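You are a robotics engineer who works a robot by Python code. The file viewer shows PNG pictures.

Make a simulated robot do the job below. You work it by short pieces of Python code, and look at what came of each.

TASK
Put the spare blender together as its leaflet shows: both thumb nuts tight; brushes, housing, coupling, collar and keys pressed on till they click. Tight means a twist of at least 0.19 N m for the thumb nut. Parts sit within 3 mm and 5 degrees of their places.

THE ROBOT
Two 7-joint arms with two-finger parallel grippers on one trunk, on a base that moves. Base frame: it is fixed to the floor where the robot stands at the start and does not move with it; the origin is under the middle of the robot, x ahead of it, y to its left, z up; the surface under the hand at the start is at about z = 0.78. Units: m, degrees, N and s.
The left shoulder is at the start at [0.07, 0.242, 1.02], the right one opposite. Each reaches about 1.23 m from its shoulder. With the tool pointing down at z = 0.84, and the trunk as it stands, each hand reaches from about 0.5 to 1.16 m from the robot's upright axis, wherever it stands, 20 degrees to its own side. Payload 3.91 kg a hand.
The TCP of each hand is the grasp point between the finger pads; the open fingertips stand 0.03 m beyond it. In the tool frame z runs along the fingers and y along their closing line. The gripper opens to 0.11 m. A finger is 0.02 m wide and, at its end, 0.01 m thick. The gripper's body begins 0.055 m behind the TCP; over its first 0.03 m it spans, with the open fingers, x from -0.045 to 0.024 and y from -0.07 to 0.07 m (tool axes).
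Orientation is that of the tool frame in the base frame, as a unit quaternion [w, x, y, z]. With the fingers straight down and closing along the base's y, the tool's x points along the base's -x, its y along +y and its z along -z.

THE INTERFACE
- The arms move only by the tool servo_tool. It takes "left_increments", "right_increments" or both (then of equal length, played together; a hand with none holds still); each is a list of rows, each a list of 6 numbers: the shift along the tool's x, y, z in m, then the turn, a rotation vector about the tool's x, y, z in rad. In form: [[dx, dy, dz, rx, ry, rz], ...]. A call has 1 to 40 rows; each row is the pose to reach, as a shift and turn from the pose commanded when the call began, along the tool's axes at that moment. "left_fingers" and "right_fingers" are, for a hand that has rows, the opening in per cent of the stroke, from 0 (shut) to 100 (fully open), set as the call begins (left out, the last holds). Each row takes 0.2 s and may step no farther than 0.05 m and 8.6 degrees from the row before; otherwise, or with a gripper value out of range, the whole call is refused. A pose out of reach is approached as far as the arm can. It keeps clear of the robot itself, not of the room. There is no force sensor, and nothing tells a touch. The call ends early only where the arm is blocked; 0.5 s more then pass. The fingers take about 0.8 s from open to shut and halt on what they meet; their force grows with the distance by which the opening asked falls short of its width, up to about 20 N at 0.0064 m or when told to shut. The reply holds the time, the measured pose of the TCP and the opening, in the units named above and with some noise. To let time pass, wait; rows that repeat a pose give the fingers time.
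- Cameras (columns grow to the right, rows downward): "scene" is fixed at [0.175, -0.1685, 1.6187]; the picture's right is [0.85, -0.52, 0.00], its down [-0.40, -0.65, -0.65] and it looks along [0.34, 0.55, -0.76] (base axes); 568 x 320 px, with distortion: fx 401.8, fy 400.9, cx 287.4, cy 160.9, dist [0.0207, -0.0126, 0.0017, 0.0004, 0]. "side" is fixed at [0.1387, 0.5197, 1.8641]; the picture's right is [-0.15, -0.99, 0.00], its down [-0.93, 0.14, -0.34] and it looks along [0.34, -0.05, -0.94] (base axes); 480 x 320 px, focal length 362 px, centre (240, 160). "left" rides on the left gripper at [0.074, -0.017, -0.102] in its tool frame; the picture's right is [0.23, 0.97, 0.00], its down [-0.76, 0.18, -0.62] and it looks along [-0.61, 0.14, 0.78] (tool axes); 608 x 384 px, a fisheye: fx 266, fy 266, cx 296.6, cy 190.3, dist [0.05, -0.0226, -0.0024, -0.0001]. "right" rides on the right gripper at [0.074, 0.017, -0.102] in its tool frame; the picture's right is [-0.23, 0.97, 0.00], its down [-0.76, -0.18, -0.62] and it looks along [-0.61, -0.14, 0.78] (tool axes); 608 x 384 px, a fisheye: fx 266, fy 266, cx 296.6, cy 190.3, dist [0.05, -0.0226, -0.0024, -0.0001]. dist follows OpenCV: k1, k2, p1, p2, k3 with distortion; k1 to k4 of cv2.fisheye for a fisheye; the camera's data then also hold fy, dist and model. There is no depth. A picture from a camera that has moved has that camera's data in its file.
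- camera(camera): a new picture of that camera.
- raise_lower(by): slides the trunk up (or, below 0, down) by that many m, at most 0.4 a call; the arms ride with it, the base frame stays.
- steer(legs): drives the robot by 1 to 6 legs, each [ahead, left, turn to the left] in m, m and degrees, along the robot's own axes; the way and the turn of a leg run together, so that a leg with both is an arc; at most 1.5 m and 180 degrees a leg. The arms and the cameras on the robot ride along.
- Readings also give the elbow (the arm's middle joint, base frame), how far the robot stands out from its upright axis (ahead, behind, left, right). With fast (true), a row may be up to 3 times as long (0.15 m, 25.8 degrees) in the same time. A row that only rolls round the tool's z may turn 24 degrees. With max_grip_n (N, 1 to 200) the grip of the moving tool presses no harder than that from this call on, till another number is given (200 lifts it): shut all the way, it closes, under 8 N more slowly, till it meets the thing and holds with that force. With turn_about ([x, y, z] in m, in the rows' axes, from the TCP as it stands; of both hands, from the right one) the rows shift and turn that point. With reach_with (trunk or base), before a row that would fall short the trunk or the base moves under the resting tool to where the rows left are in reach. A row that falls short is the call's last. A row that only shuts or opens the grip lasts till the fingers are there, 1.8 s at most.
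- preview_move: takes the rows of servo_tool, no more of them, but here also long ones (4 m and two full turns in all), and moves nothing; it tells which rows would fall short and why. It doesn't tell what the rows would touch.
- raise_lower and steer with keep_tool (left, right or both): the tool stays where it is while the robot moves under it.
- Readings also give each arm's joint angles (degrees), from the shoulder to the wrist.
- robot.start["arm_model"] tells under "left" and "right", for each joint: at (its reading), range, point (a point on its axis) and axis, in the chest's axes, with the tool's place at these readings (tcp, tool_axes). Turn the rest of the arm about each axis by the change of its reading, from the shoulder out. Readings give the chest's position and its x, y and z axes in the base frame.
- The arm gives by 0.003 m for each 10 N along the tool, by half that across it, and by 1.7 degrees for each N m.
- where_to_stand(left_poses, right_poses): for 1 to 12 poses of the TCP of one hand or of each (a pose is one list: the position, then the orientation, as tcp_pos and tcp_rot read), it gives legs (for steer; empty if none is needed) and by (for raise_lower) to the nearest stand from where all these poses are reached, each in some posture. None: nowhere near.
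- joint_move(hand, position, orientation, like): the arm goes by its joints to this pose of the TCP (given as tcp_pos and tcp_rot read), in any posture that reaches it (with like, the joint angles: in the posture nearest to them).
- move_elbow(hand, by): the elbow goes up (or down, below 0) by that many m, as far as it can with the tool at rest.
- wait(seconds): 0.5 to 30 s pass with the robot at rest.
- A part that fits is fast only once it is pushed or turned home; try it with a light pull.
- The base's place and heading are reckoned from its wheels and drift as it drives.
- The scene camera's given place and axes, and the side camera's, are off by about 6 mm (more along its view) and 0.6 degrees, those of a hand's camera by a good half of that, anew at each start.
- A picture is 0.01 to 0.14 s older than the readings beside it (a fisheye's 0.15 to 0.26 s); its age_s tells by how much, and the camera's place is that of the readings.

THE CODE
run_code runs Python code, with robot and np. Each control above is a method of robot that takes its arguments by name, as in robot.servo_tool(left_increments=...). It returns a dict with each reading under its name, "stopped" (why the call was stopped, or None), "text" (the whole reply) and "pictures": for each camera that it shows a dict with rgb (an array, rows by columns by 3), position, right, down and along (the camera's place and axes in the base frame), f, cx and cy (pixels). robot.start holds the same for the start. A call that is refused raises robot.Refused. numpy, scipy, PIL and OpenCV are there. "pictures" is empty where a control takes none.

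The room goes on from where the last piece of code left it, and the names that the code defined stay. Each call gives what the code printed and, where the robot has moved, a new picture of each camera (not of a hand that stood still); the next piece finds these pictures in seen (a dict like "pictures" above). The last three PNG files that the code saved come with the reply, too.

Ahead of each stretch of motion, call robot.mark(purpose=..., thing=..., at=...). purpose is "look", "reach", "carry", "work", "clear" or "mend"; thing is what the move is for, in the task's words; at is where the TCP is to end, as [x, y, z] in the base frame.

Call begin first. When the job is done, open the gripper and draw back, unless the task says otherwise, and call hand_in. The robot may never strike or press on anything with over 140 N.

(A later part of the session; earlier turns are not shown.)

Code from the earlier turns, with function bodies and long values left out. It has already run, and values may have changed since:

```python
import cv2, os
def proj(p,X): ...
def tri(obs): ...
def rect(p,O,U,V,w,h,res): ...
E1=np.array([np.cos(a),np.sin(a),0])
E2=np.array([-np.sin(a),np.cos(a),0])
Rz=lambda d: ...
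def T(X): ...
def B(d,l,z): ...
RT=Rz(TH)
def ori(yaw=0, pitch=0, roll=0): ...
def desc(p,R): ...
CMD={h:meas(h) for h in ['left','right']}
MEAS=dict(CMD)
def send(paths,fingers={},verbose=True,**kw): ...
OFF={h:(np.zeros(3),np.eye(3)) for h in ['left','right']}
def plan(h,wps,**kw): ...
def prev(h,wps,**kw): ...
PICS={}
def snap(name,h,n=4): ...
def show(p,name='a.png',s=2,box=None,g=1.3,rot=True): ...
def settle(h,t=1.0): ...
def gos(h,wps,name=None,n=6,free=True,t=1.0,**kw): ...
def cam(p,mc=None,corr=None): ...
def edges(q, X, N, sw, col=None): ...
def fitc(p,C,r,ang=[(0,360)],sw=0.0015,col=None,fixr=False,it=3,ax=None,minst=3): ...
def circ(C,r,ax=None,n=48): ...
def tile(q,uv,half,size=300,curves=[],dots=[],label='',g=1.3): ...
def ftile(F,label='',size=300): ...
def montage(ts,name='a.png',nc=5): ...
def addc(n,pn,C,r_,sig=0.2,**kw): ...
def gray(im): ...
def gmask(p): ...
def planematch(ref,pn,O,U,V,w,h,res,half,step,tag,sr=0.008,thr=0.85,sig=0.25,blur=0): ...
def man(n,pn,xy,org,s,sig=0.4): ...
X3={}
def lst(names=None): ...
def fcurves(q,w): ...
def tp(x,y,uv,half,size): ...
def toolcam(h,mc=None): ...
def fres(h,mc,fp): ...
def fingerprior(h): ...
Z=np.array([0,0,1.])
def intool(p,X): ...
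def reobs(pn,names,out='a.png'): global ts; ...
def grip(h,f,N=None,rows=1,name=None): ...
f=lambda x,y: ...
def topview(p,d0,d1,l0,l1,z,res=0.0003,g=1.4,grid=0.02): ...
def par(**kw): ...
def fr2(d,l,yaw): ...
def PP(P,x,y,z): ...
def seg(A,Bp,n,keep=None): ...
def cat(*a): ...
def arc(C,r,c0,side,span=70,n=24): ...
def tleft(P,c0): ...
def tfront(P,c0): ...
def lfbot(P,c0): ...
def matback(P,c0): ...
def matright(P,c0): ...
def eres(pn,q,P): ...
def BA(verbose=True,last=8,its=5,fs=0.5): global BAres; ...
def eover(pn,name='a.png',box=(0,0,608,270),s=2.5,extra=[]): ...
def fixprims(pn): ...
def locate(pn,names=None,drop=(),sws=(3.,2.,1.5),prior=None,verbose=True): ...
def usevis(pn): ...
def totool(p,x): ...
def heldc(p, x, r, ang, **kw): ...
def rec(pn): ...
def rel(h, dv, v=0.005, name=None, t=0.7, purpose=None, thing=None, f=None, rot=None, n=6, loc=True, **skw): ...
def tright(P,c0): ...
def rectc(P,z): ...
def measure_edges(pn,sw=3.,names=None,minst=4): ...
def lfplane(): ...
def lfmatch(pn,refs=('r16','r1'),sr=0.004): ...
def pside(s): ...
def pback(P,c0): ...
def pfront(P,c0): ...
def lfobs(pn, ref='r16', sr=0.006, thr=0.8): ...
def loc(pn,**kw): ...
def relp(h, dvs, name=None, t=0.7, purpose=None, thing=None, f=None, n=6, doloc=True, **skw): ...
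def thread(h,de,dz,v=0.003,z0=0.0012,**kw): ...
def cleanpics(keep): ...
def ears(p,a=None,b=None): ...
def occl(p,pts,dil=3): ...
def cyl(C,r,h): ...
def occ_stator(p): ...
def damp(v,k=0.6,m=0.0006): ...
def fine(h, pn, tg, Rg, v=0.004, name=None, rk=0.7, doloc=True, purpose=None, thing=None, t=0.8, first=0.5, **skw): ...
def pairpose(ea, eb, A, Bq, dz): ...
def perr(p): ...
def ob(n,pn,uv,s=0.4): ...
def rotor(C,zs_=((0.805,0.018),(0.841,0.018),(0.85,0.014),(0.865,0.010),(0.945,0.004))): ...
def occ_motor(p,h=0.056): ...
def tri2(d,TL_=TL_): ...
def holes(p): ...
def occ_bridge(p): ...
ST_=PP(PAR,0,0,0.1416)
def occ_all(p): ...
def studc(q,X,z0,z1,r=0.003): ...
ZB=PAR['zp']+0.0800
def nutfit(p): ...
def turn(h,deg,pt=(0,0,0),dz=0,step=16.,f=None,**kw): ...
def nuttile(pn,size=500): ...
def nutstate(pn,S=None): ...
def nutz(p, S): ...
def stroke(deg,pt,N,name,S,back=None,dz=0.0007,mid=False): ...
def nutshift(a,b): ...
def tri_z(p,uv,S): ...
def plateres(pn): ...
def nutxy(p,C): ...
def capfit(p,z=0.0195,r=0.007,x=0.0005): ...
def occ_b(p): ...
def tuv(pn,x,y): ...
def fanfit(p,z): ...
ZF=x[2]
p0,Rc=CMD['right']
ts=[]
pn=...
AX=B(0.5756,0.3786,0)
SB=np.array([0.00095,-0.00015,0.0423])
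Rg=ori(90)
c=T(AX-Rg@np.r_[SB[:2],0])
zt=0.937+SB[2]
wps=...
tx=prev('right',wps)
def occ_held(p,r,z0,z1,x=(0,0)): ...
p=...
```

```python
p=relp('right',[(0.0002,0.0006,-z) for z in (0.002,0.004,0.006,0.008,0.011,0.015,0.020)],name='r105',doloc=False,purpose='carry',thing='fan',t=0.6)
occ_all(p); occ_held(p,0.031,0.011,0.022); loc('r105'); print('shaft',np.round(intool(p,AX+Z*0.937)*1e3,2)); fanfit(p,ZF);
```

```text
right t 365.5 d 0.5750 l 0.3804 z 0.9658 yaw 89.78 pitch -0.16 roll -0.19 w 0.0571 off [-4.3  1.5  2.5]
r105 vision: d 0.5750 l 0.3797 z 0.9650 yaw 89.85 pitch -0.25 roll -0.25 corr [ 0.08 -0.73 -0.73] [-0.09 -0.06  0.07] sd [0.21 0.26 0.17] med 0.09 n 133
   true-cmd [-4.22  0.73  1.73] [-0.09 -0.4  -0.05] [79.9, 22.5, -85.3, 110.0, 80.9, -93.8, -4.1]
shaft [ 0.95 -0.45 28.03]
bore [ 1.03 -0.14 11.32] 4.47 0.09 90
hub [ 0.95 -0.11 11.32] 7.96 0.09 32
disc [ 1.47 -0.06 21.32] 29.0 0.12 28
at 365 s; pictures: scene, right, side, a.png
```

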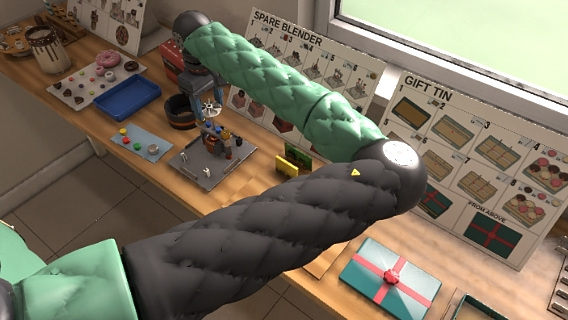

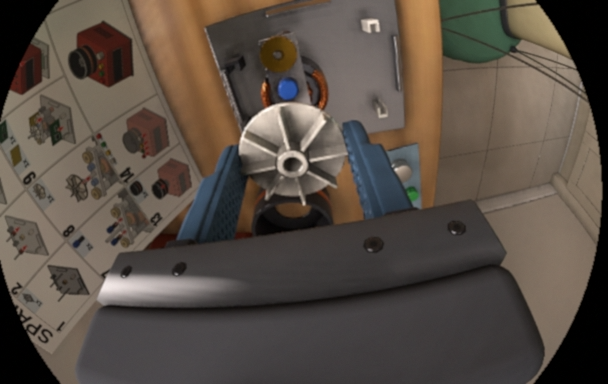

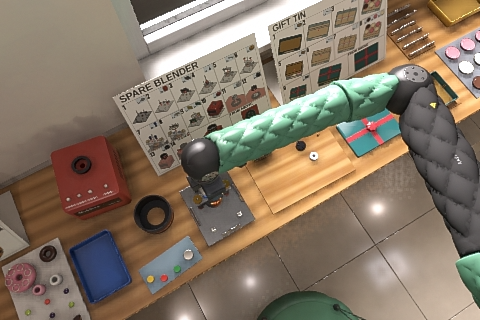

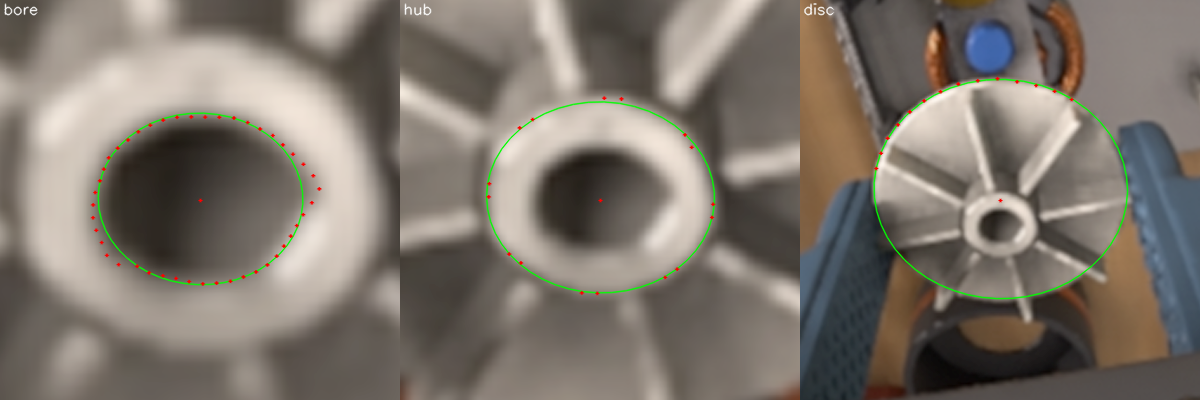

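```python
p=relp('right',[(0.0001,0,-z) for z in (0.004,0.012,0.022,0.032,0.040,0.045,0.048,0.050,0.0513)],name='r106',doloc=False,purpose='carry',thing='fan',t=0.6)
occ_all(p); occ_held(p,0.031,0.011,0.022); loc('r106'); print('shaft',np.round(intool(p,AX+Z*0.937)*1e3,2),'bridge',np.round(intool(p,AX+Z*ZB)*1e3,2)); fanfit(p,ZF);
```

```text
right t 368.2 d 0.5755 l 0.3805 z 0.9161 yaw 89.76 pitch -0.16 roll -0.06 w 0.0571 off [-3.8  1.6  4.1]
r106 vision: d 0.5752 l 0.3798 z 0.9154 yaw 89.82 pitch -0.20 roll -0.12 corr [-0.34 -0.71 -0.73] [-0.03 -0.06  0.06] sd [0.18 0.2  0.15] med 0.09 n 114
   true-cmd [-4.15  0.86  3.38] [-0.03 -0.27 -0.09] [76.9, 22.5, -87.4, 109.0, 77.2, -91.5, -4.8]
shaft [  1.28  -0.45 -21.62] bridge [ 1.06 -0.32 42.21]
bore [ 0.46 -0.19 11.32] 5.22 0.06 70
hub [ 0.98 -0.13 11.32] 7.99 0.2 28
disc [ 1.32 -0.09 21.32] 29.0 0.08 30
at 368 s; pictures: scene, right, side, a.png
```

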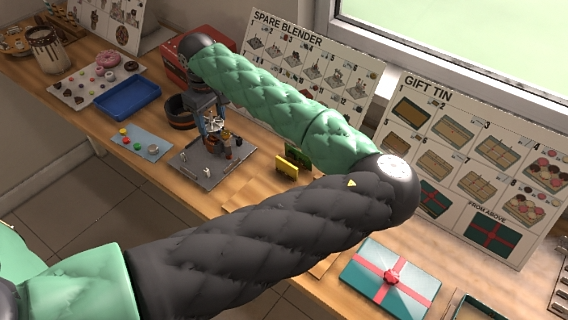

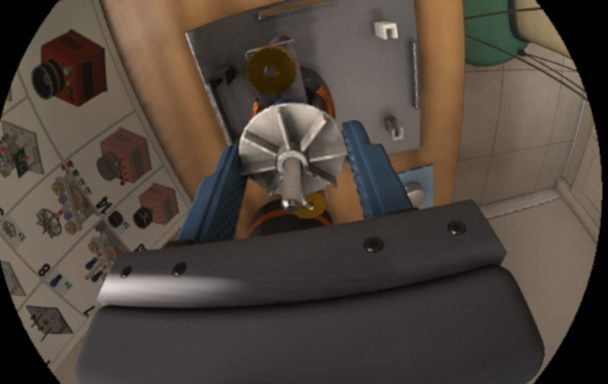

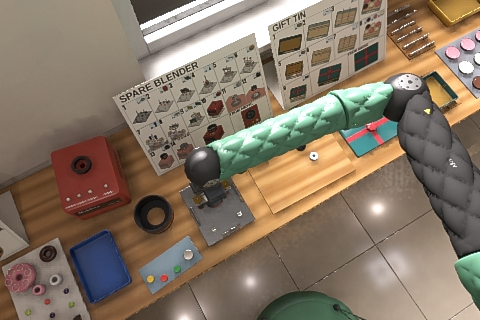

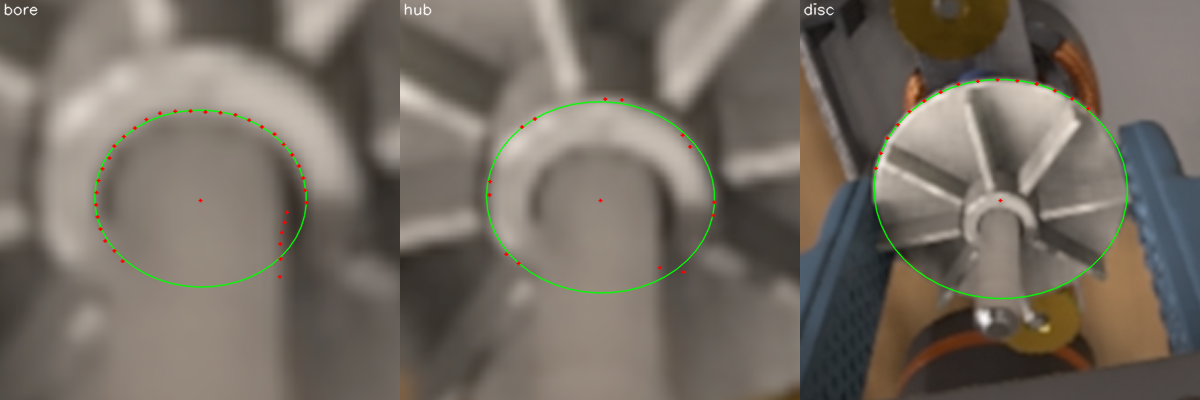

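```python
G0={'wR':B(0.493,0.3787-0.042,0.815),'wL':B(0.493,0.3787+0.042,0.815),'bR':B(0.628,0.3787-0.036,0.813),'bL':B(0.628,0.3787+0.036,0.813)}
def best(X,n=8,excl=()):
    o=[]
    for pn,p in PICS.items():
        if p.get('hand')!='right' or 'corr' not in p or pn in excl: continue
        q=cam(p); uv=proj(q,X)
        if not(20<uv[0]<588 and 12<uv[1]<370): continue
        if gmask(p)[int(uv[1]),int(uv[0])]==0: continue
        o.append((np.linalg.norm(X-q['position']),pn,np.round(T(q['position']-X),3)))
    return sorted(o,key=lambda x:x[0])[:n]
for k,X in G0.items():
    print(k,[(round(a,3),b,tuple(c)) for a,b,c in best(X,14)])
```

```text
wR [(np.float64(0.158), 'r19', (np.float64(0.064), np.float64(-0.073), np.float64(0.125))), (np.float64(0.163), 'r27', (np.float64(0.064), np.float64(-0.033), np.float64(0.146))), (np.float64(0.178), 'r11', (np.float64(0.018), np.float64(0.128), np.float64(0.123))), (np.float64(0.194), 'r47', (np.float64(0.064), np.float64(-0.029), np.float64(0.181))), (np.float64(0.194), 'r46', (np.float64(0.064), np.float64(-0.03), np.float64(0.181))), (np.float64(0.197), 'r49', (np.float64(0.063), np.float64(-0.153), np.float64(0.107))), (np.float64(0.204), 'r37', (np.float64(0.064), np.float64(-0.031), np.float64(0.191))), (np.float64(0.204), 'r36', (np.float64(0.064), np.float64(-0.031), np.float64(0.192))), (np.float64(0.207), 'r35', (np.float64(0.065), np.float64(-0.03), np.float64(0.194))), (np.float64(0.208), 'r98', (np.float64(0.064), np.float64(-0.049), np.float64(0.192))), (np.float64(0.208), 'r97', (np.float64(0.064), np.float64(-0.049), np.float64(0.192))), (np.float64(0.21), 'r99', (np.float64(0.064), np.float64(-0.048), np.float64(0.194))), (np.float64(0.21), 'r48', (np.float64(0.064), np.float64(-0.154), np.float64(0.128))),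 (np.float64(0.214), 'r73a', (np.float64(0.061), np.float64(-0.073), np.float64(0.192)))]
wL [(np.float64(0.132), 'r11', (np.float64(0.018), np.float64(0.044), np.float64(0.123))), (np.float64(0.201), 'r62d', (np.float64(0.031), np.float64(0.053), np.float64(0.192))), (np.float64(0.203), 'r10', (np.float64(0.018), np.float64(0.044), np.float64(0.197))), (np.float64(0.206), 'r62b', (np.float64(0.041), np.float64(-0.06), np.float64(0.193))), (np.float64(0.214), 'r89', (np.float64(0.083), np.float64(0.05), np.float64(0.192))), (np.float64(0.214), 'r9', (np.float64(0.018), np.float64(0.044), np.float64(0.209))), (np.float64(0.215), 'r85', (np.float64(0.083), np.float64(0.05), np.float64(0.192))), (np.float64(0.215), 'r86', (np.float64(0.083), np.float64(0.05), np.float64(0.192))), (np.float64(0.215), 'r90', (np.float64(0.083), np.float64(0.05), np.float64(0.192))), (np.float64(0.215), 'r62a', (np.float64(0.064), np.float64(-0.069), np.float64(0.193))), (np.float64(0.215), 'r81', (np.float64(0.083), np.float64(0.05), np.float64(0.192))), (np.float64(0.215), 'r82', (np.float64(0.082), np.float64(0.05), np.float64(0.193))), (np.float64(0.217), 'r83', (np.float64(0.082), np.float64(0.049), np.float64(0.195))), (np.float64(0.218), 'r8', (np.float64(0.018), np.float64(0.044), np.float64(0.212)))]
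bR [(np.float64(0.165), 'r19', (np.float64(-0.071), np.float64(-0.079), np.float64(0.127))), (np.float64(0.169), 'r27', (np.float64(-0.071), np.float64(-0.039), np.float64(0.148))), (np.float64(0.199), 'r47', (np.float64(-0.071), np.float64(-0.035), np.float64(0.183))), (np.float64(0.2), 'r46', (np.float64(-0.071), np.float64(-0.036), np.float64(0.183))), (np.float64(0.206), 'r68', (np.float64(-0.009), np.float64(0.053), np.float64(0.199))), (np.float64(0.208), 'r62a', (np.float64(-0.071), np.float64(0.009), np.float64(0.195))), (np.float64(0.209), 'r37', (np.float64(-0.071), np.float64(-0.037), np.float64(0.193))), (np.float64(0.21), 'r36', (np.float64(-0.071), np.float64(-0.037), np.float64(0.194))), (np.float64(0.211), 'r73b', (np.float64(-0.048), np.float64(0.065), np.float64(0.195))), (np.float64(0.211), 'r56', (np.float64(-0.071), np.float64(0.007), np.float64(0.199))), (np.float64(0.211), 'r35', (np.float64(-0.07), np.float64(-0.036), np.float64(0.196))), (np.float64(0.212), 'r72b', (np.float64(-0.048), np.float64(0.067), np.float64(0.195))), (np.float64(0.212), 'r71b', (np.float64(-0.049), np.float64(0.066), np.float64(0.196))), (np.float64(0.212), 'r70b', (np.float64(-0.048), np.float64(0.066), np.float64(0.196)))]
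bL [(np.float64(0.208), 'r90', (np.float64(-0.052), np.float64(0.056), np.float64(0.194))), (np.float64(0.208), 'r86', (np.float64(-0.052), np.float64(0.056), np.float64(0.194))), (np.float64(0.208), 'r85', (np.float64(-0.052), np.float64(0.056), np.float64(0.194))), (np.float64(0.208), 'r89', (np.float64(-0.052), np.float64(0.056), np.float64(0.194))), (np.float64(0.208), 'r58a', (np.float64(-0.004), np.float64(0.065), np.float64(0.198))), (np.float64(0.209), 'r81', (np.float64(-0.052), np.float64(0.056), np.float64(0.194))), (np.float64(0.209), 'r82', (np.float64(-0.053), np.float64(0.056), np.float64(0.195))), (np.float64(0.21), 'r55', (np.float64(-0.004), np.float64(0.065), np.float64(0.199))), (np.float64(0.211), 'r83', (np.float64(-0.053), np.float64(0.055), np.float64(0.197))), (np.float64(0.212), 'r87', (np.float64(-0.052), np.float64(0.056), np.float64(0.197))), (np.float64(0.212), 'r54', (np.float64(-0.004), np.float64(0.065), np.float64(0.202))), (np.float64(0.214), 'r80', (np.float64(-0.052), np.float64(0.056), np.float64(0.2))), (np.float64(0.217), 'r53', (np.float64(-0.005), np.float64(0.064), np.float64(0.207))), (np.float64(0.217), 'r62a', (np.float64(-0.071), np.float64(-0.063), np.float64(0.195)))]
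at 368 s; pictures: none, as the robot has not moved
```

```python
def patch(pn,X,half=0.015,res=0.0001,g=1.2,gain=1.0,rects=[]):
    d,l,z=T(X); im=rect(cam(PICS[pn]),B(d+half,l+half,z),-E2,-E1,2*half,2*half,res)
    im=np.ascontiguousarray(np.clip(255*np.clip(im*gain/255.,0,1)**(1/g),0,255).astype(np.uint8)); n=im.shape[0]
    for k in np.arange(-half,half+1e-9,0.005):
        y=int(round((half-k)/res)); cv2.line(im,(0,y),(8,y),(0,255,0),1); cv2.line(im,(y,0),(y,8),(0,255,0),1)
    cv2.drawMarker(im,(n//2,n//2),(255,0,0),cv2.MARKER_CROSS,8,1)
    for poly in rects:
        pts=np.array([[(l+half-b)/res,(d+half-a)/res] for a,b in poly]); cv2.polylines(im,[np.round(pts*16).astype(np.int32)],True,(0,255,255),1,cv2.LINE_AA,4)
    cv2.putText(im,pn,(12,n-6),0,0.5,(0,255,0),1,cv2.LINE_AA); return im
ts=[patch(pn,G0['wR']) for pn in ['r19','r27','r11','r47','r98','r90']]+[patch(pn,G0['wL']) for pn in ['r11','r62d','r10','r62b','r89','r62a']]
montage(ts,'a.png',6)
ts=[patch(pn,G0['bR'],gain=3) for pn in ['r19','r27','r47','r68','r62a','r73b']]+[patch(pn,G0['bL'],gain=3) for pn in ['r90','r58a','r55','r62a','r80','r56']]
montage(ts,'b.png',6)
```

```text
at 368 s; pictures: a.png, b.png
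```

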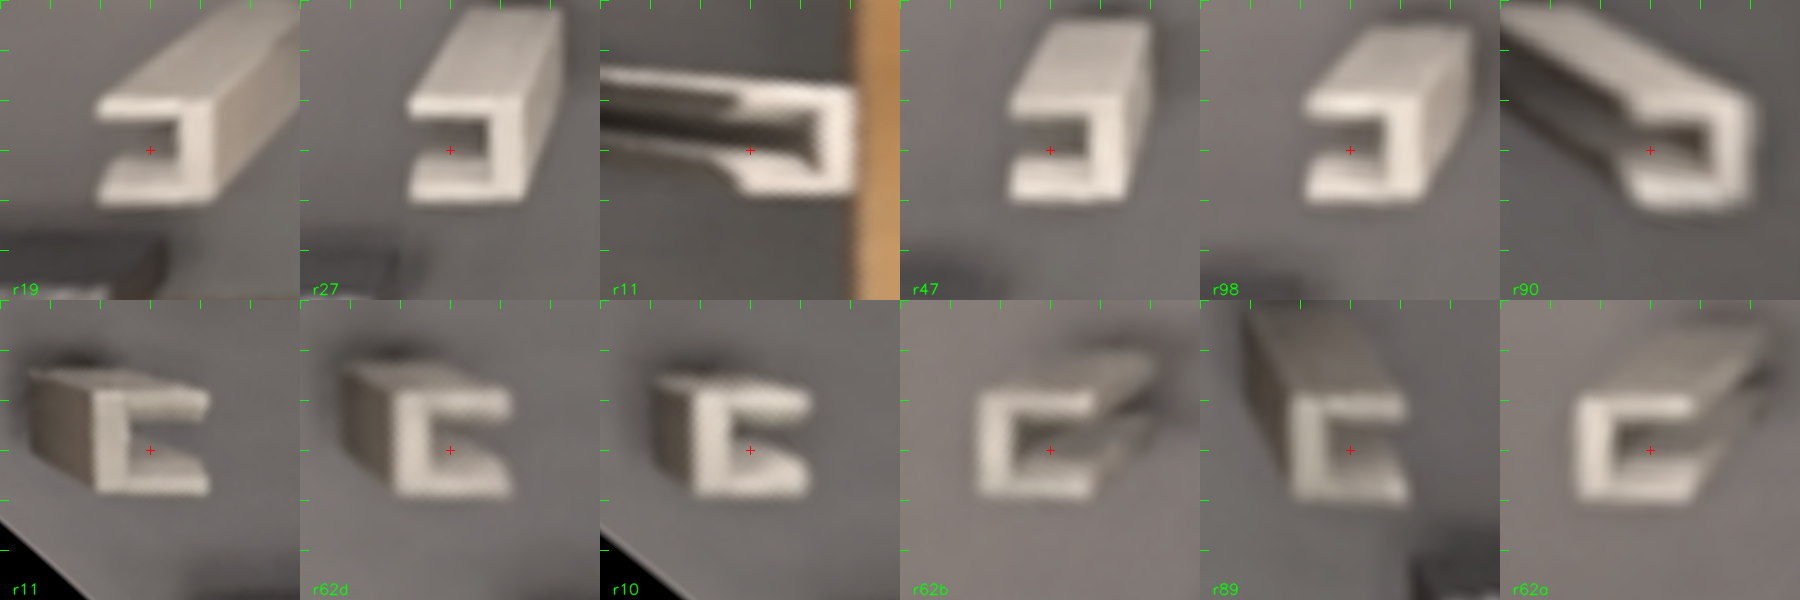

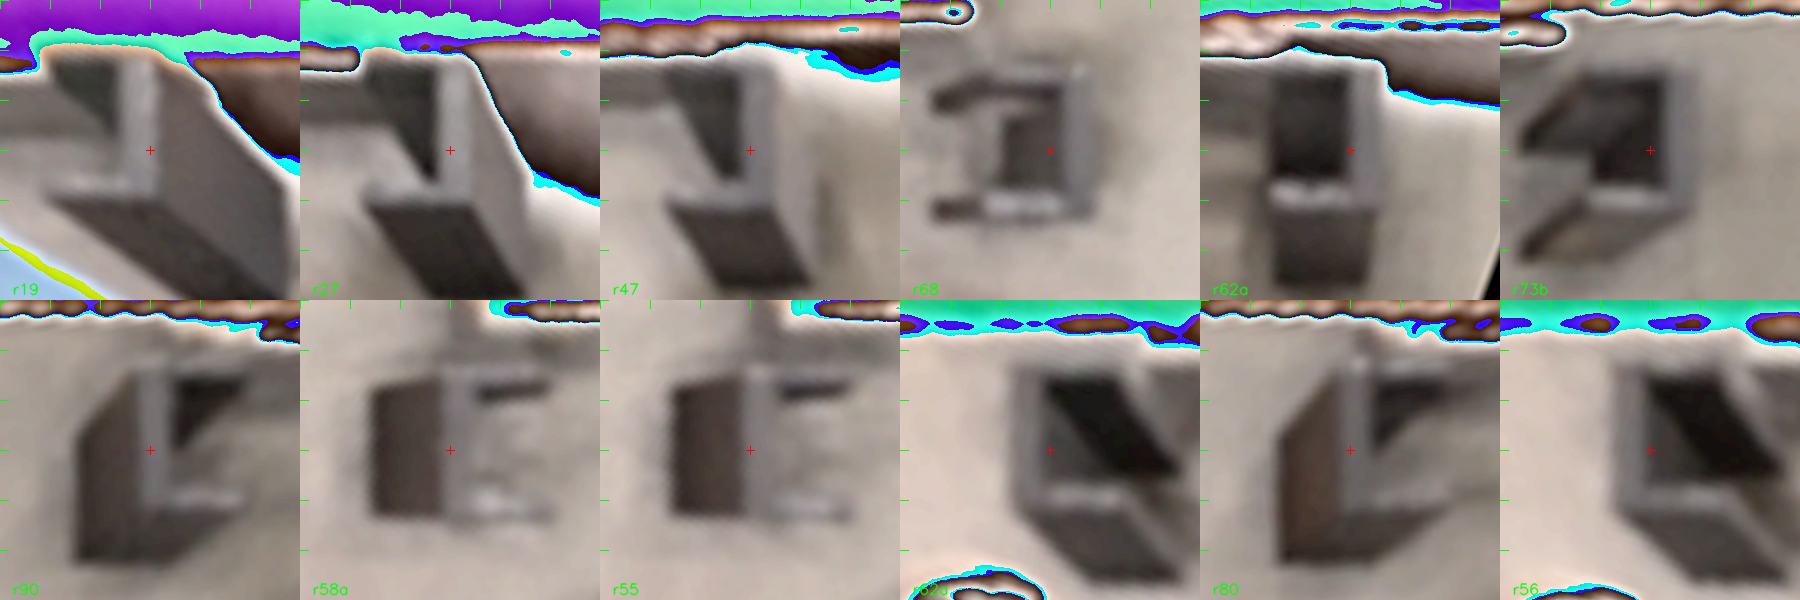

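```python
def patch(pn,X,half=0.015,res=0.0001,g=1.2,gain=1.0,rects=[]):
    d,l,z=T(X); im=rect(cam(PICS[pn]),B(d+half,l+half,z),-E2,-E1,2*half,2*half,res).astype(float)
    im=np.ascontiguousarray(np.clip(255*np.clip(im*gain/255.,0,1)**(1/g),0,255).astype(np.uint8)); n=im.shape[0]
    for k in np.arange(-half,half+1e-9,0.005):
        y=int(round((half-k)/res)); cv2.line(im,(0,y),(8,y),(0,255,0),1); cv2.line(im,(y,0),(y,8),(0,255,0),1)
    cv2.drawMarker(im,(n//2,n//2),(255,0,0),cv2.MARKER_CROSS,8,1)
    for poly in rects:
        pts=np.array([[(l+half-b)/res,(d+half-a)/res] for a,b in poly]); cv2.polylines(im,[np.round(pts*16).astype(np.int32)],True,(0,255,255),1,cv2.LINE_AA,4)
    cv2.putText(im,pn,(12,n-6),0,0.5,(0,255,0),1,cv2.LINE_AA); return im
ZG=0.8174
G0={'wR':B(0.4942,0.3787-0.045,ZG),'wL':B(0.4942,0.3787+0.045,ZG),'bR':B(0.628,0.3787-0.036,ZG),'bL':B(0.628,0.3787+0.036,ZG)}
ts=[patch(pn,G0['wR']) for pn in ['r19','r27','r11','r47','r98','r90']]+[patch(pn,G0['wL']) for pn in ['r11','r62d','r10','r62b','r89','r62a']]
montage(ts,'a.png',6)
ts=[patch(pn,G0['bR'],gain=2.5) for pn in ['r19','r27','r47','r68','r62a','r73b']]+[patch(pn,G0['bL'],gain=2.5) for pn in ['r90','r58a','r55','r62a','r80','r56']]
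montage(ts,'b.png',6)
```

```text
at 368 s; pictures: a.png, b.png
```

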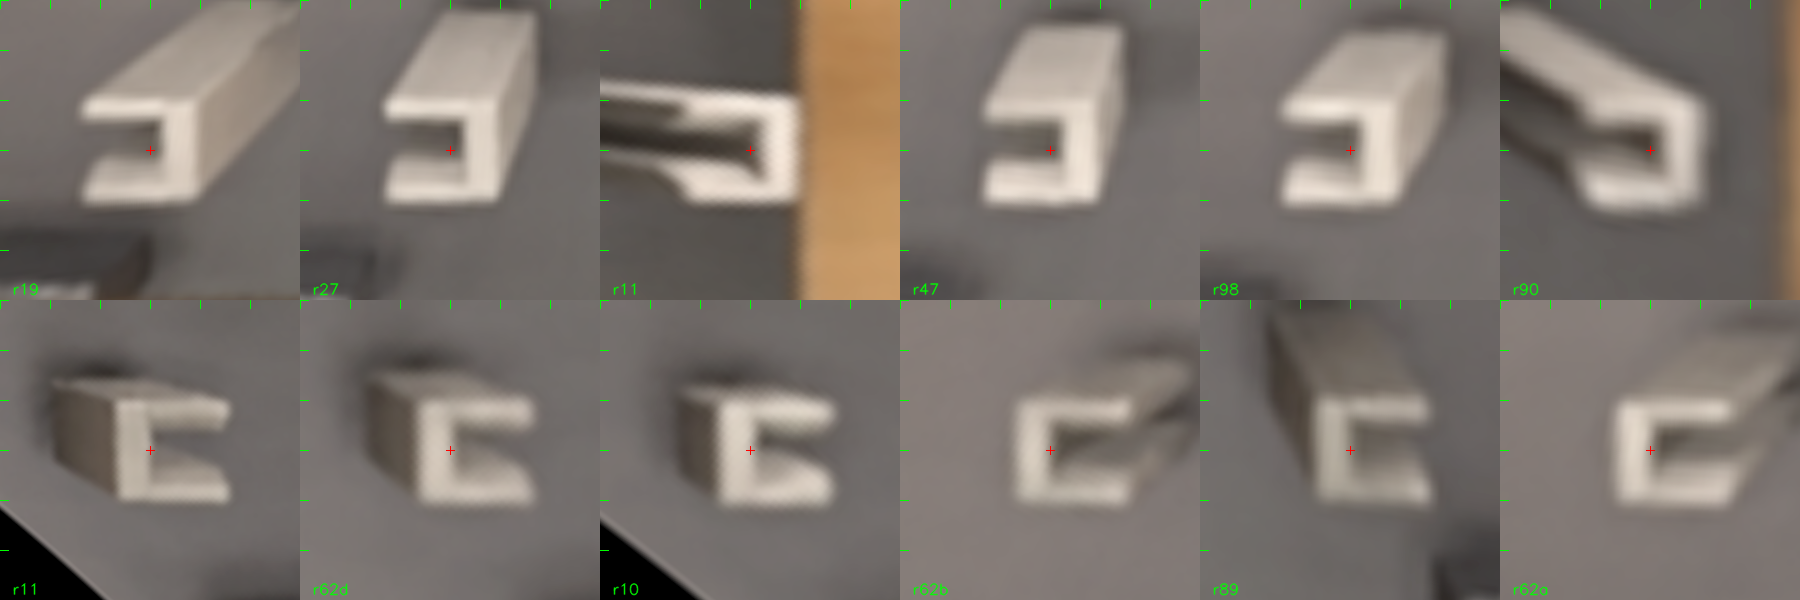

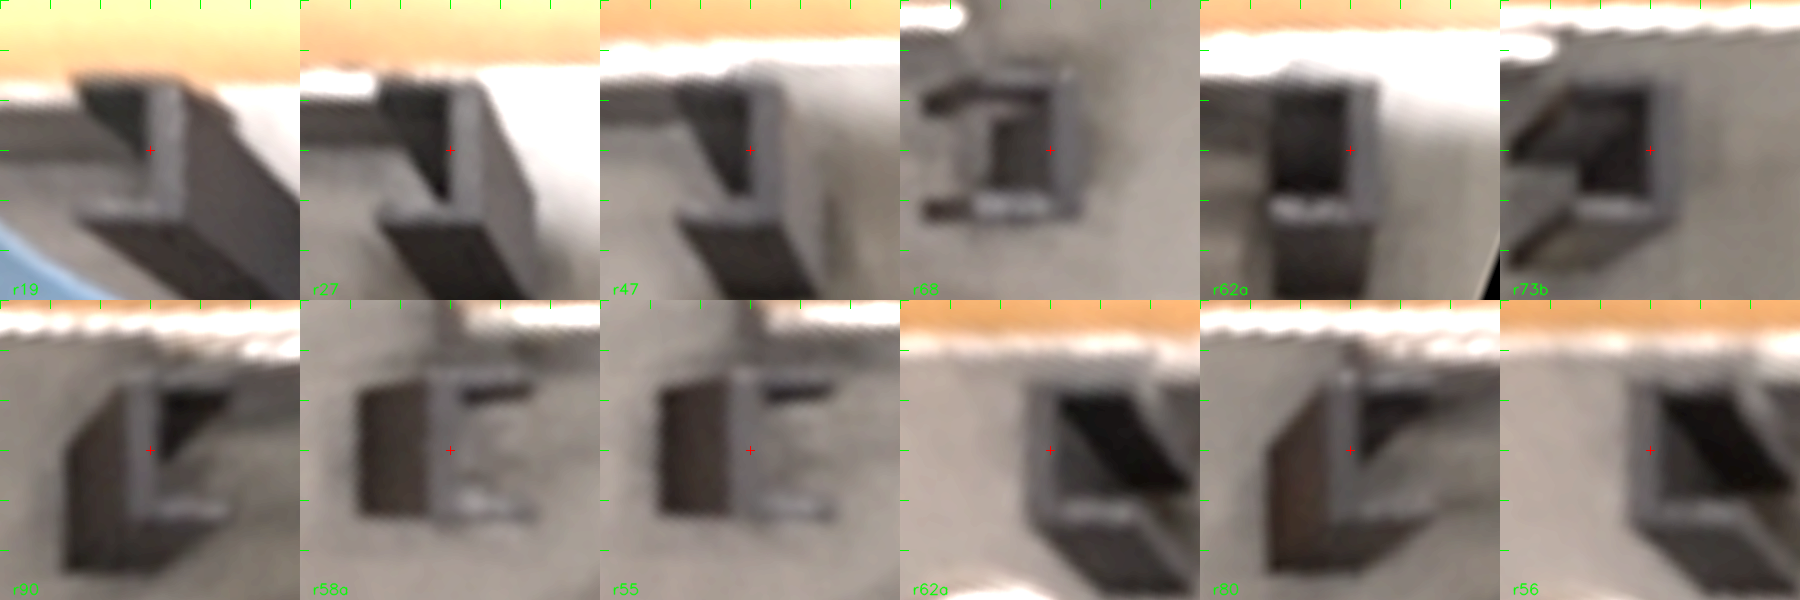

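```python
GW=B(0.4941,0.3780,ZG); GB=B(0.6281,0.37835,ZG)
C0={'gL':B(0.6746,0.221,0.842),'gR':B(0.6719,0.133,0.842),'yL':B(0.627,0.2134,0.838),'yR':B(0.625,0.1424,0.838)}
sel={}
for k,X in C0.items():
    b=best(X,12); sel[k]=[x[1] for x in b]; print(k,[(round(float(a),3),b_,[float(v) for v in c]) for a,b_,c in b])
```

```text
gL [(0.206, 'r38', [-0.098, -0.118, 0.138]), (0.209, 'r73a', [-0.121, 0.042, 0.165]), (0.212, 'r18', [-0.118, 0.042, 0.17]), (0.25, 'r68', [-0.055, 0.175, 0.17]), (0.258, 'r67', [-0.055, 0.175, 0.182]), (0.268, 'r66', [-0.057, 0.175, 0.195]), (0.308, 'r62c', [-0.172, 0.195, 0.165]), (0.325, 'r4', [-0.268, -0.131, 0.129]), (0.568, 'r0', [-0.083, 0.172, 0.535])]
gR [(0.138, 'r39', [-0.093, -0.029, 0.098]), (0.17, 'r38', [-0.095, -0.03, 0.138]), (0.2, 'r30', [-0.021, -0.116, 0.161]), (0.237, 'r29', [-0.023, -0.116, 0.206]), (0.277, 'r6', [-0.261, -0.042, 0.08]), (0.277, 'r5', [-0.262, -0.042, 0.081]), (0.357, 'r2', [-0.146, 0.238, 0.222]), (0.369, 'r62c', [-0.17, 0.283, 0.165]), (0.6, 'r0', [-0.08, 0.26, 0.535])]
yL [(0.261, 'r67', [-0.008, 0.183, 0.186]), (0.27, 'r66', [-0.009, 0.183, 0.199]), (0.285, 'r4', [-0.22, -0.124, 0.133]), (0.292, 'r62c', [-0.125, 0.202, 0.169]), (0.294, 'r2', [-0.101, 0.158, 0.226]), (0.569, 'r0', [-0.035, 0.179, 0.539])]
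yR [(0.118, 'r39', [-0.046, -0.039, 0.102]), (0.154, 'r38', [-0.048, -0.039, 0.142]), (0.236, 'r6', [-0.214, -0.052, 0.084]), (0.237, 'r5', [-0.215, -0.052, 0.085]), (0.26, 'r4', [-0.218, -0.053, 0.133]), (0.336, 'r2', [-0.099, 0.229, 0.226]), (0.344, 'r62c', [-0.123, 0.273, 0.169]), (0.595, 'r0', [-0.033, 0.25, 0.539])]
at 368 s; pictures: none, as the robot has not moved
```

```python
ts=[]
for pn in ['r38','r39','r30','r29','r18','r68']:
    ts.append(topview(PICS[pn],0.605,0.695,0.12,0.235,0.840,res=0.0002,g=1.3,grid=0.01)); cv2.putText(ts[-1],pn,(20,440),0,0.7,(255,255,255),2)
montage(ts,'a.png',3)
show(PICS['r38'],'b.png',s=2)
```

```text
at 368 s; pictures: a.png, b.png
```

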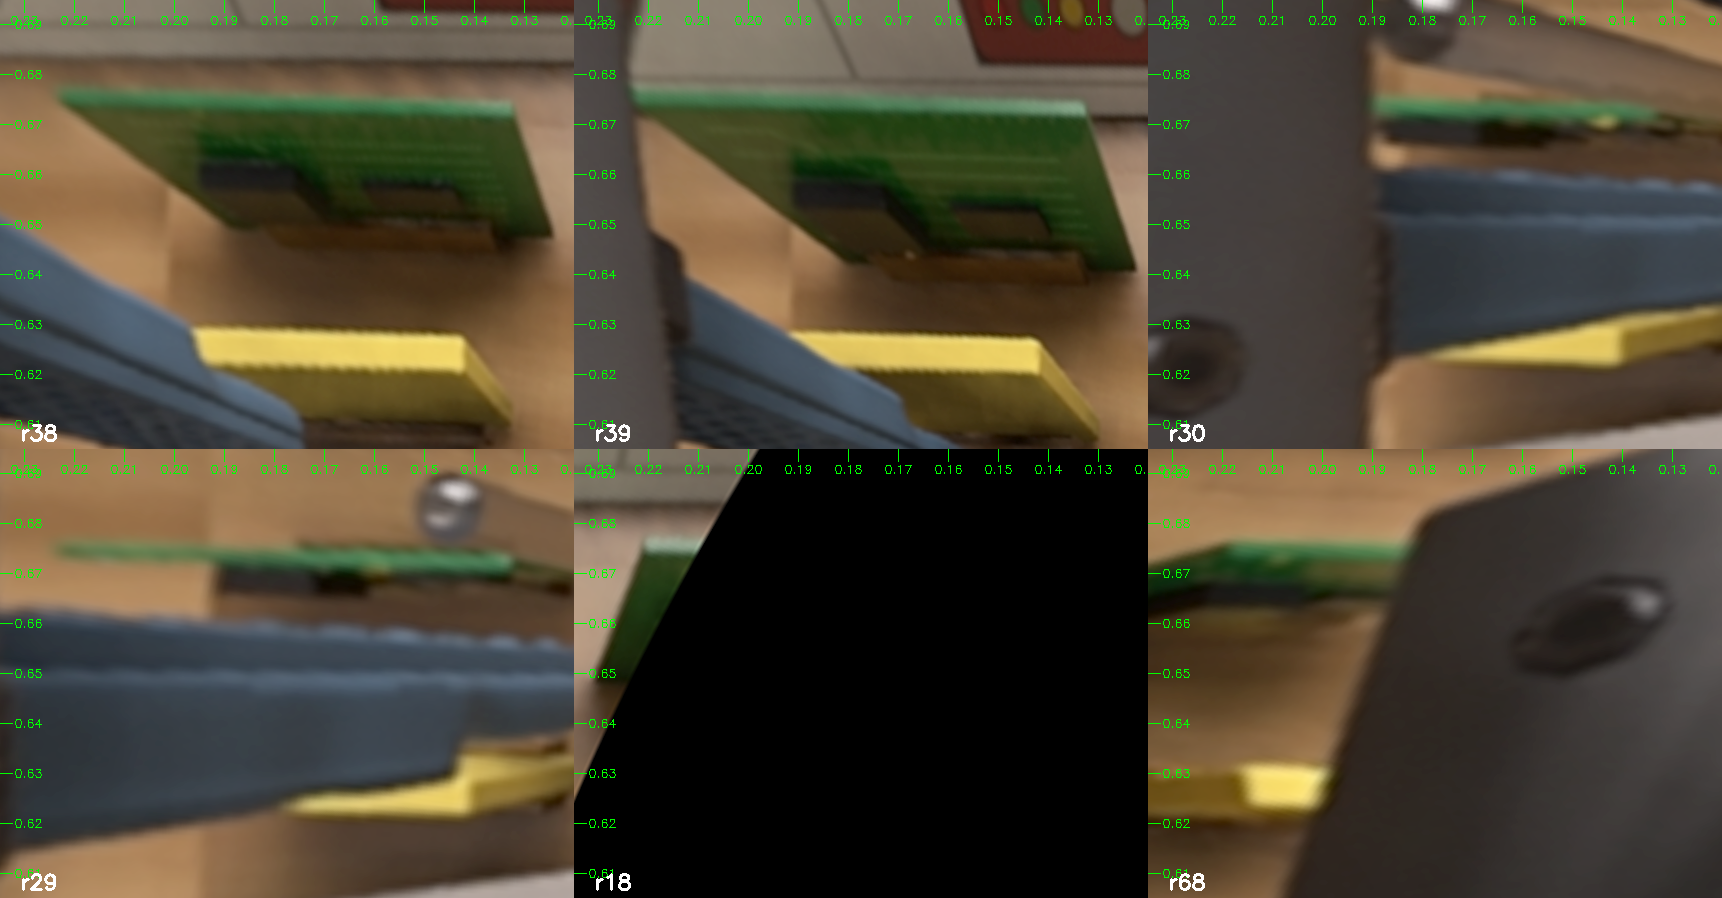

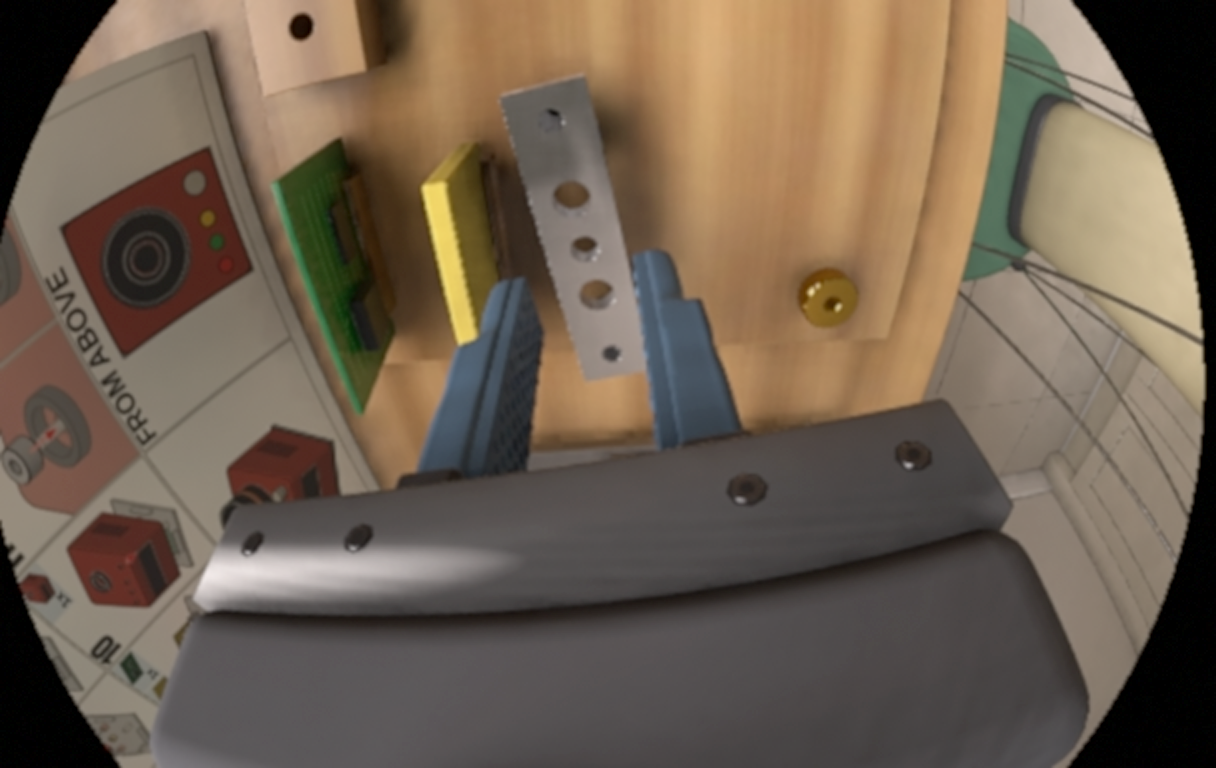

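```python
robot.mark(purpose='clear',thing='fan',at=[round(float(x),4) for x in MEAS['right'][0]])
grip('right',63)
p0=cam(PICS['r106'])['tool2'][0]; X3['green']=B(0.6729,0.1766,0.8423); gn=T(X3['green']); Rg=ori(88.3)
OFF['right']=(B(-0.0033,0.0012,0.0026),OFF['right'][1])
w1=[(p0+Z*0.024,ori(90),0.015),(p0+Z*0.036+B(0.002,-0.035,0),ori(90),0.025)]
w2=[(B(0.665,0.19,0.915),Rg,0.04),(B(gn[0],gn[1],0.90),Rg,0.02),(B(gn[0],gn[1],0.879),Rg,0.011)]
path=plan('right',w1+w2); k=next(i for i,(x,_) in enumerate(path) if T(x)[1]<0.345)+1
print(len(path),k,prev('right',w1+w2))
robot.mark(purpose='clear',thing='fan',at=[round(float(x),4) for x in path[k-1][0]])
send({'right':path[:k]},{},verbose=False)
robot.mark(purpose='reach',thing='green board',at=[round(float(x),4) for x in w2[-1][0]])
send({'right':path[k:]},{'right':20},verbose=False); settle('right',0.8)
p=snap('r107','right',6); print(desc(*MEAS['right']))
loc('r107'); print(np.round(intool(p,X3['green'])*1e3,1))
def boxc(C,yaw,L,W,H):
    R=RT@Rz(yaw); a,b=R[:,1],R[:,0]
    top=np.array([C+a*sx*L/2+b*sy*W/2 for sx,sy in((1,1),(1,-1),(-1,-1),(-1,1),(1,1))]); return top,top-Z*H
def dens(P,n=12): return np.concatenate([np.linspace(P[i],P[i+1],n) for i in range(len(P)-1)])
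tp_,bt_=boxc(X3['green'],-1.75,0.0895,0.002,0.055)
eover('r107','a.png',box=(150,0,450,260),s=4,extra=[dens(tp_),dens(bt_)]);
```

```text
right t 369.3 w 0.0690 d 0.5758 l 0.3808 z 0.9156 yaw 89.76 pitch -0.22 roll -0.01
13 5 every row is in reach
d 0.6729 l 0.1763 z 0.8789 yaw 88.37 pitch -0.08 roll 0.36
r107 vision: d 0.6724 l 0.1763 z 0.8794 yaw 88.39 pitch -0.06 roll 0.44 corr [-0.5   0.02  0.5 ] [0.01 0.07 0.02] sd [0.47 0.32 0.43] med 0.10 n 39
   true-cmd [-3.83  0.9   2.99] [-0.04  0.12 -0.11] [75.8, 39.2, -87.1, 104.0, 77.9, -86.7, -24.7]
[-0.4 -0.8 37.1]
at 374 s; pictures: scene, right, side, a.png
```

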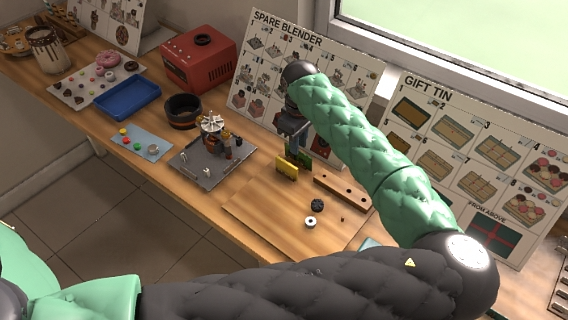

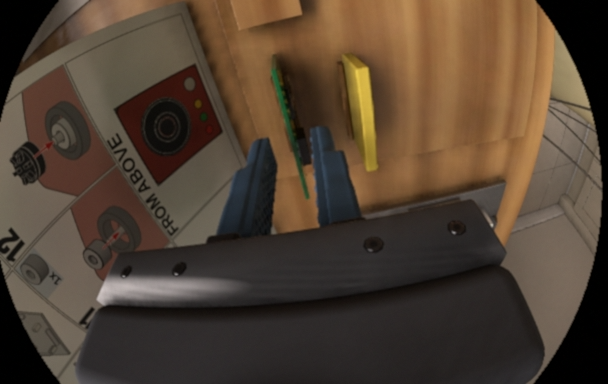

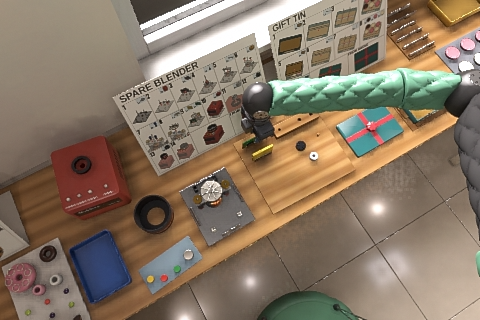

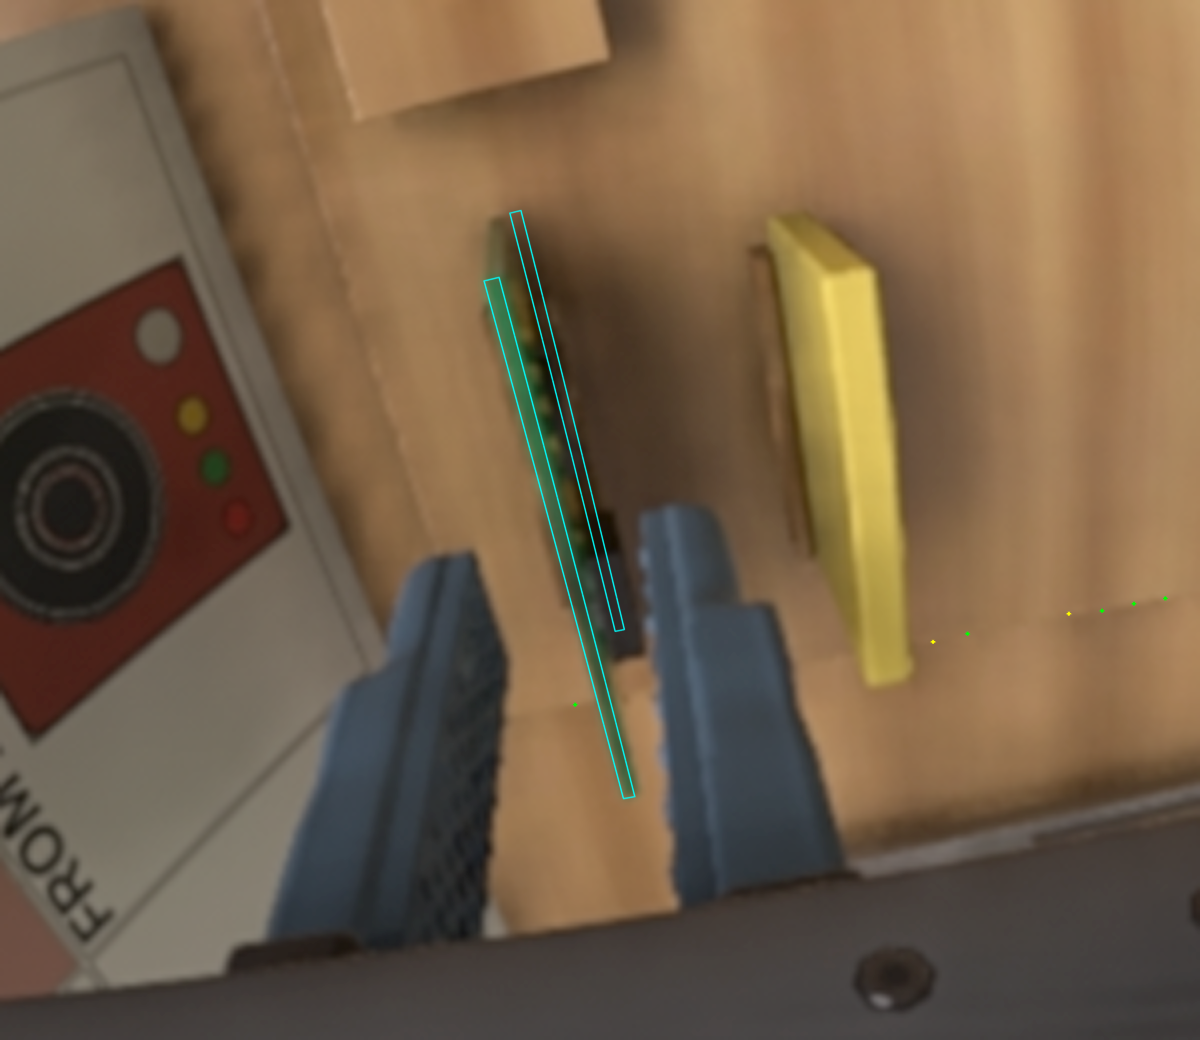

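```python
CN={'gRb':B(0.675,0.132,0.789),'gRt':B(0.6716,0.1319,0.8423),'gLt':B(0.6743,0.2212,0.8423),'yRb':B(0.626,0.1425,0.789),'yRt':B(0.625,0.1426,0.837),'yLt':B(0.627,0.2123,0.837)}
TV={}
ts=[]
for k,pns in {'gRb':['r107','r38','r39'],'gRt':['r107','r38','r39'],'yRb':['r107','r38','r39'],'yRt':['r107','r38','r39']}.items():
    for pn in pns:
        q=cam(PICS[pn]); uv=proj(q,CN[k]); TV[k,pn]=uv; ts.append(tile(q,uv,15,300,label=k+' '+pn,g=1.6)); cv2.drawMarker(ts[-1],(150,150),(255,0,0),0,6,1)
montage(ts,'a.png',6)
```

```text
at 374 s; pictures: a.png
```

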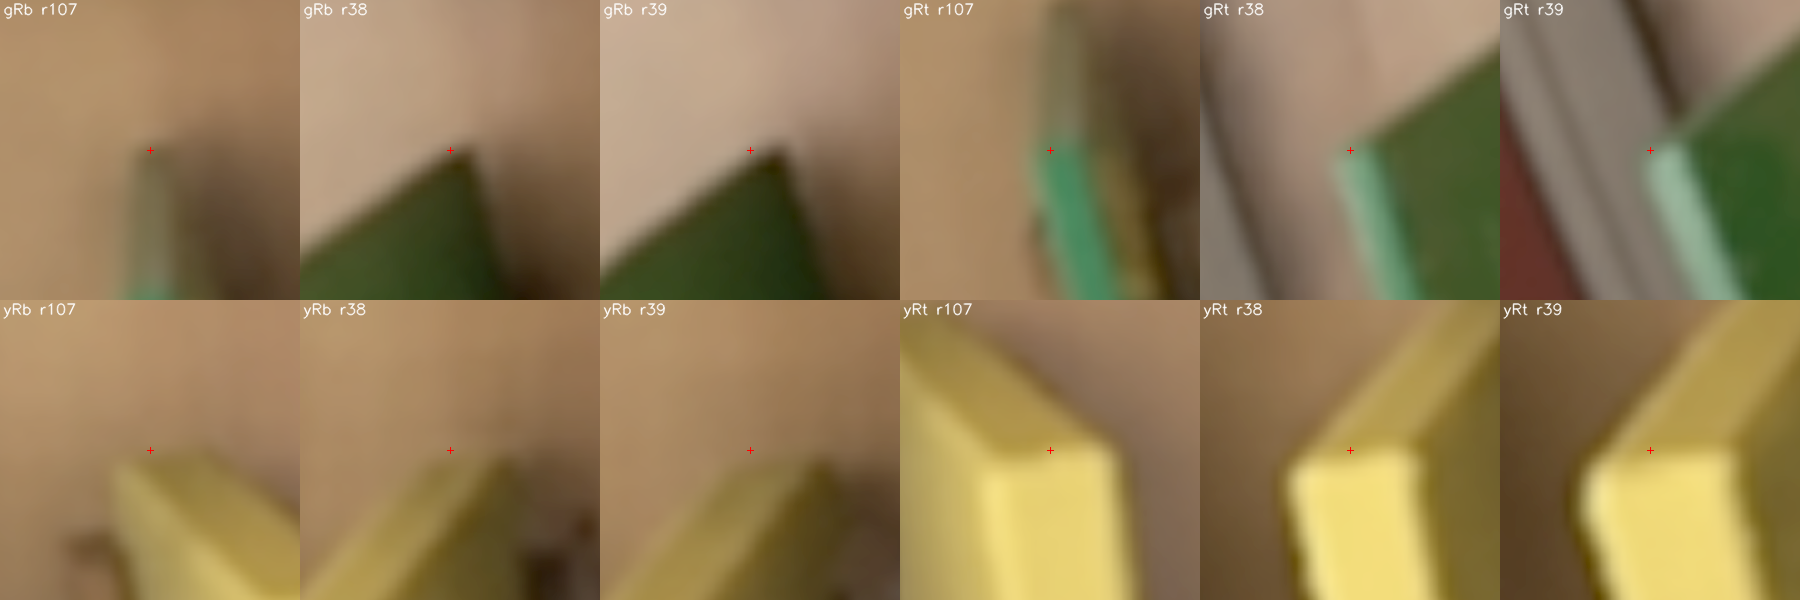

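```python
pk={'gRb':{'r107':(166,142),'r38':(172,141),'r39':(183,140)},'gRt':{'r107':(176,138),'r38':(171,137),'r39':(183,135)},
    'yRb':{'r107':(207,147),'r38':(212,147),'r39':(226,147)},'yRt':{'r107':(214,143),'r38':(218,147),'r39':(232,144)}}
for k,d in pk.items():
    X,e=tri([(cam(PICS[pn]),*tp(x,y,TV[k,pn],15,300)) for pn,(x,y) in d.items()]); print(k,'front corner',np.round(T(X),4),[list(map(float,v)) for v in e])
```

```text
gRb front corner [0.674  0.1322 0.7867] [[0.0, 0.1], [0.2, 0.1], [-0.3, -0.2]]
gRt front corner [0.6703 0.1318 0.8414] [[-0.1, -0.0], [0.4, 0.1], [-0.4, -0.1]]
yRb front corner [0.6218 0.1433 0.7878] [[0.0, -0.0], [-0.0, 0.1], [-0.0, -0.1]]
yRt front corner [0.6213 0.1431 0.8366] [[0.1, 0.2], [-0.2, -0.1], [0.2, -0.0]]
at 374 s; pictures: none, as the robot has not moved
```

```python
p=fine('right','r107',B(0.6759,0.1767,0.8588),ori(88.25),v=0.007,name='r108',purpose='reach',thing='green board',t=0.7)
loc('r108'); print(np.round(intool(p,X3['green'])*1e3,1),np.round(intool(p,B(0.6762,0.1768,0.79))*1e3,1))
eover('r108','a.png',box=(150,0,450,260),s=4,extra=[dens(tp_)]);
```

```text
right t 376.0 w 0.0220
r108 vision: d 0.6751 l 0.1777 z 0.8588 yaw 88.37 pitch -0.10 roll -0.26 corr [-0.09  0.04  0.06] [0.09 0.02 0.04] sd [0.52 0.31 0.42] med 0.20 n 33
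   true-cmd [-3.99  1.92  2.98] [-0.13 -0.27 -0.03] [74.6, 38.7, -87.6, 103.1, 76.0, -85.4, -24.9]
[ 1.1  2.3 16.5] [ 0.7 -0.8 68.8]
at 376 s; pictures: scene, right, side, a.png
```

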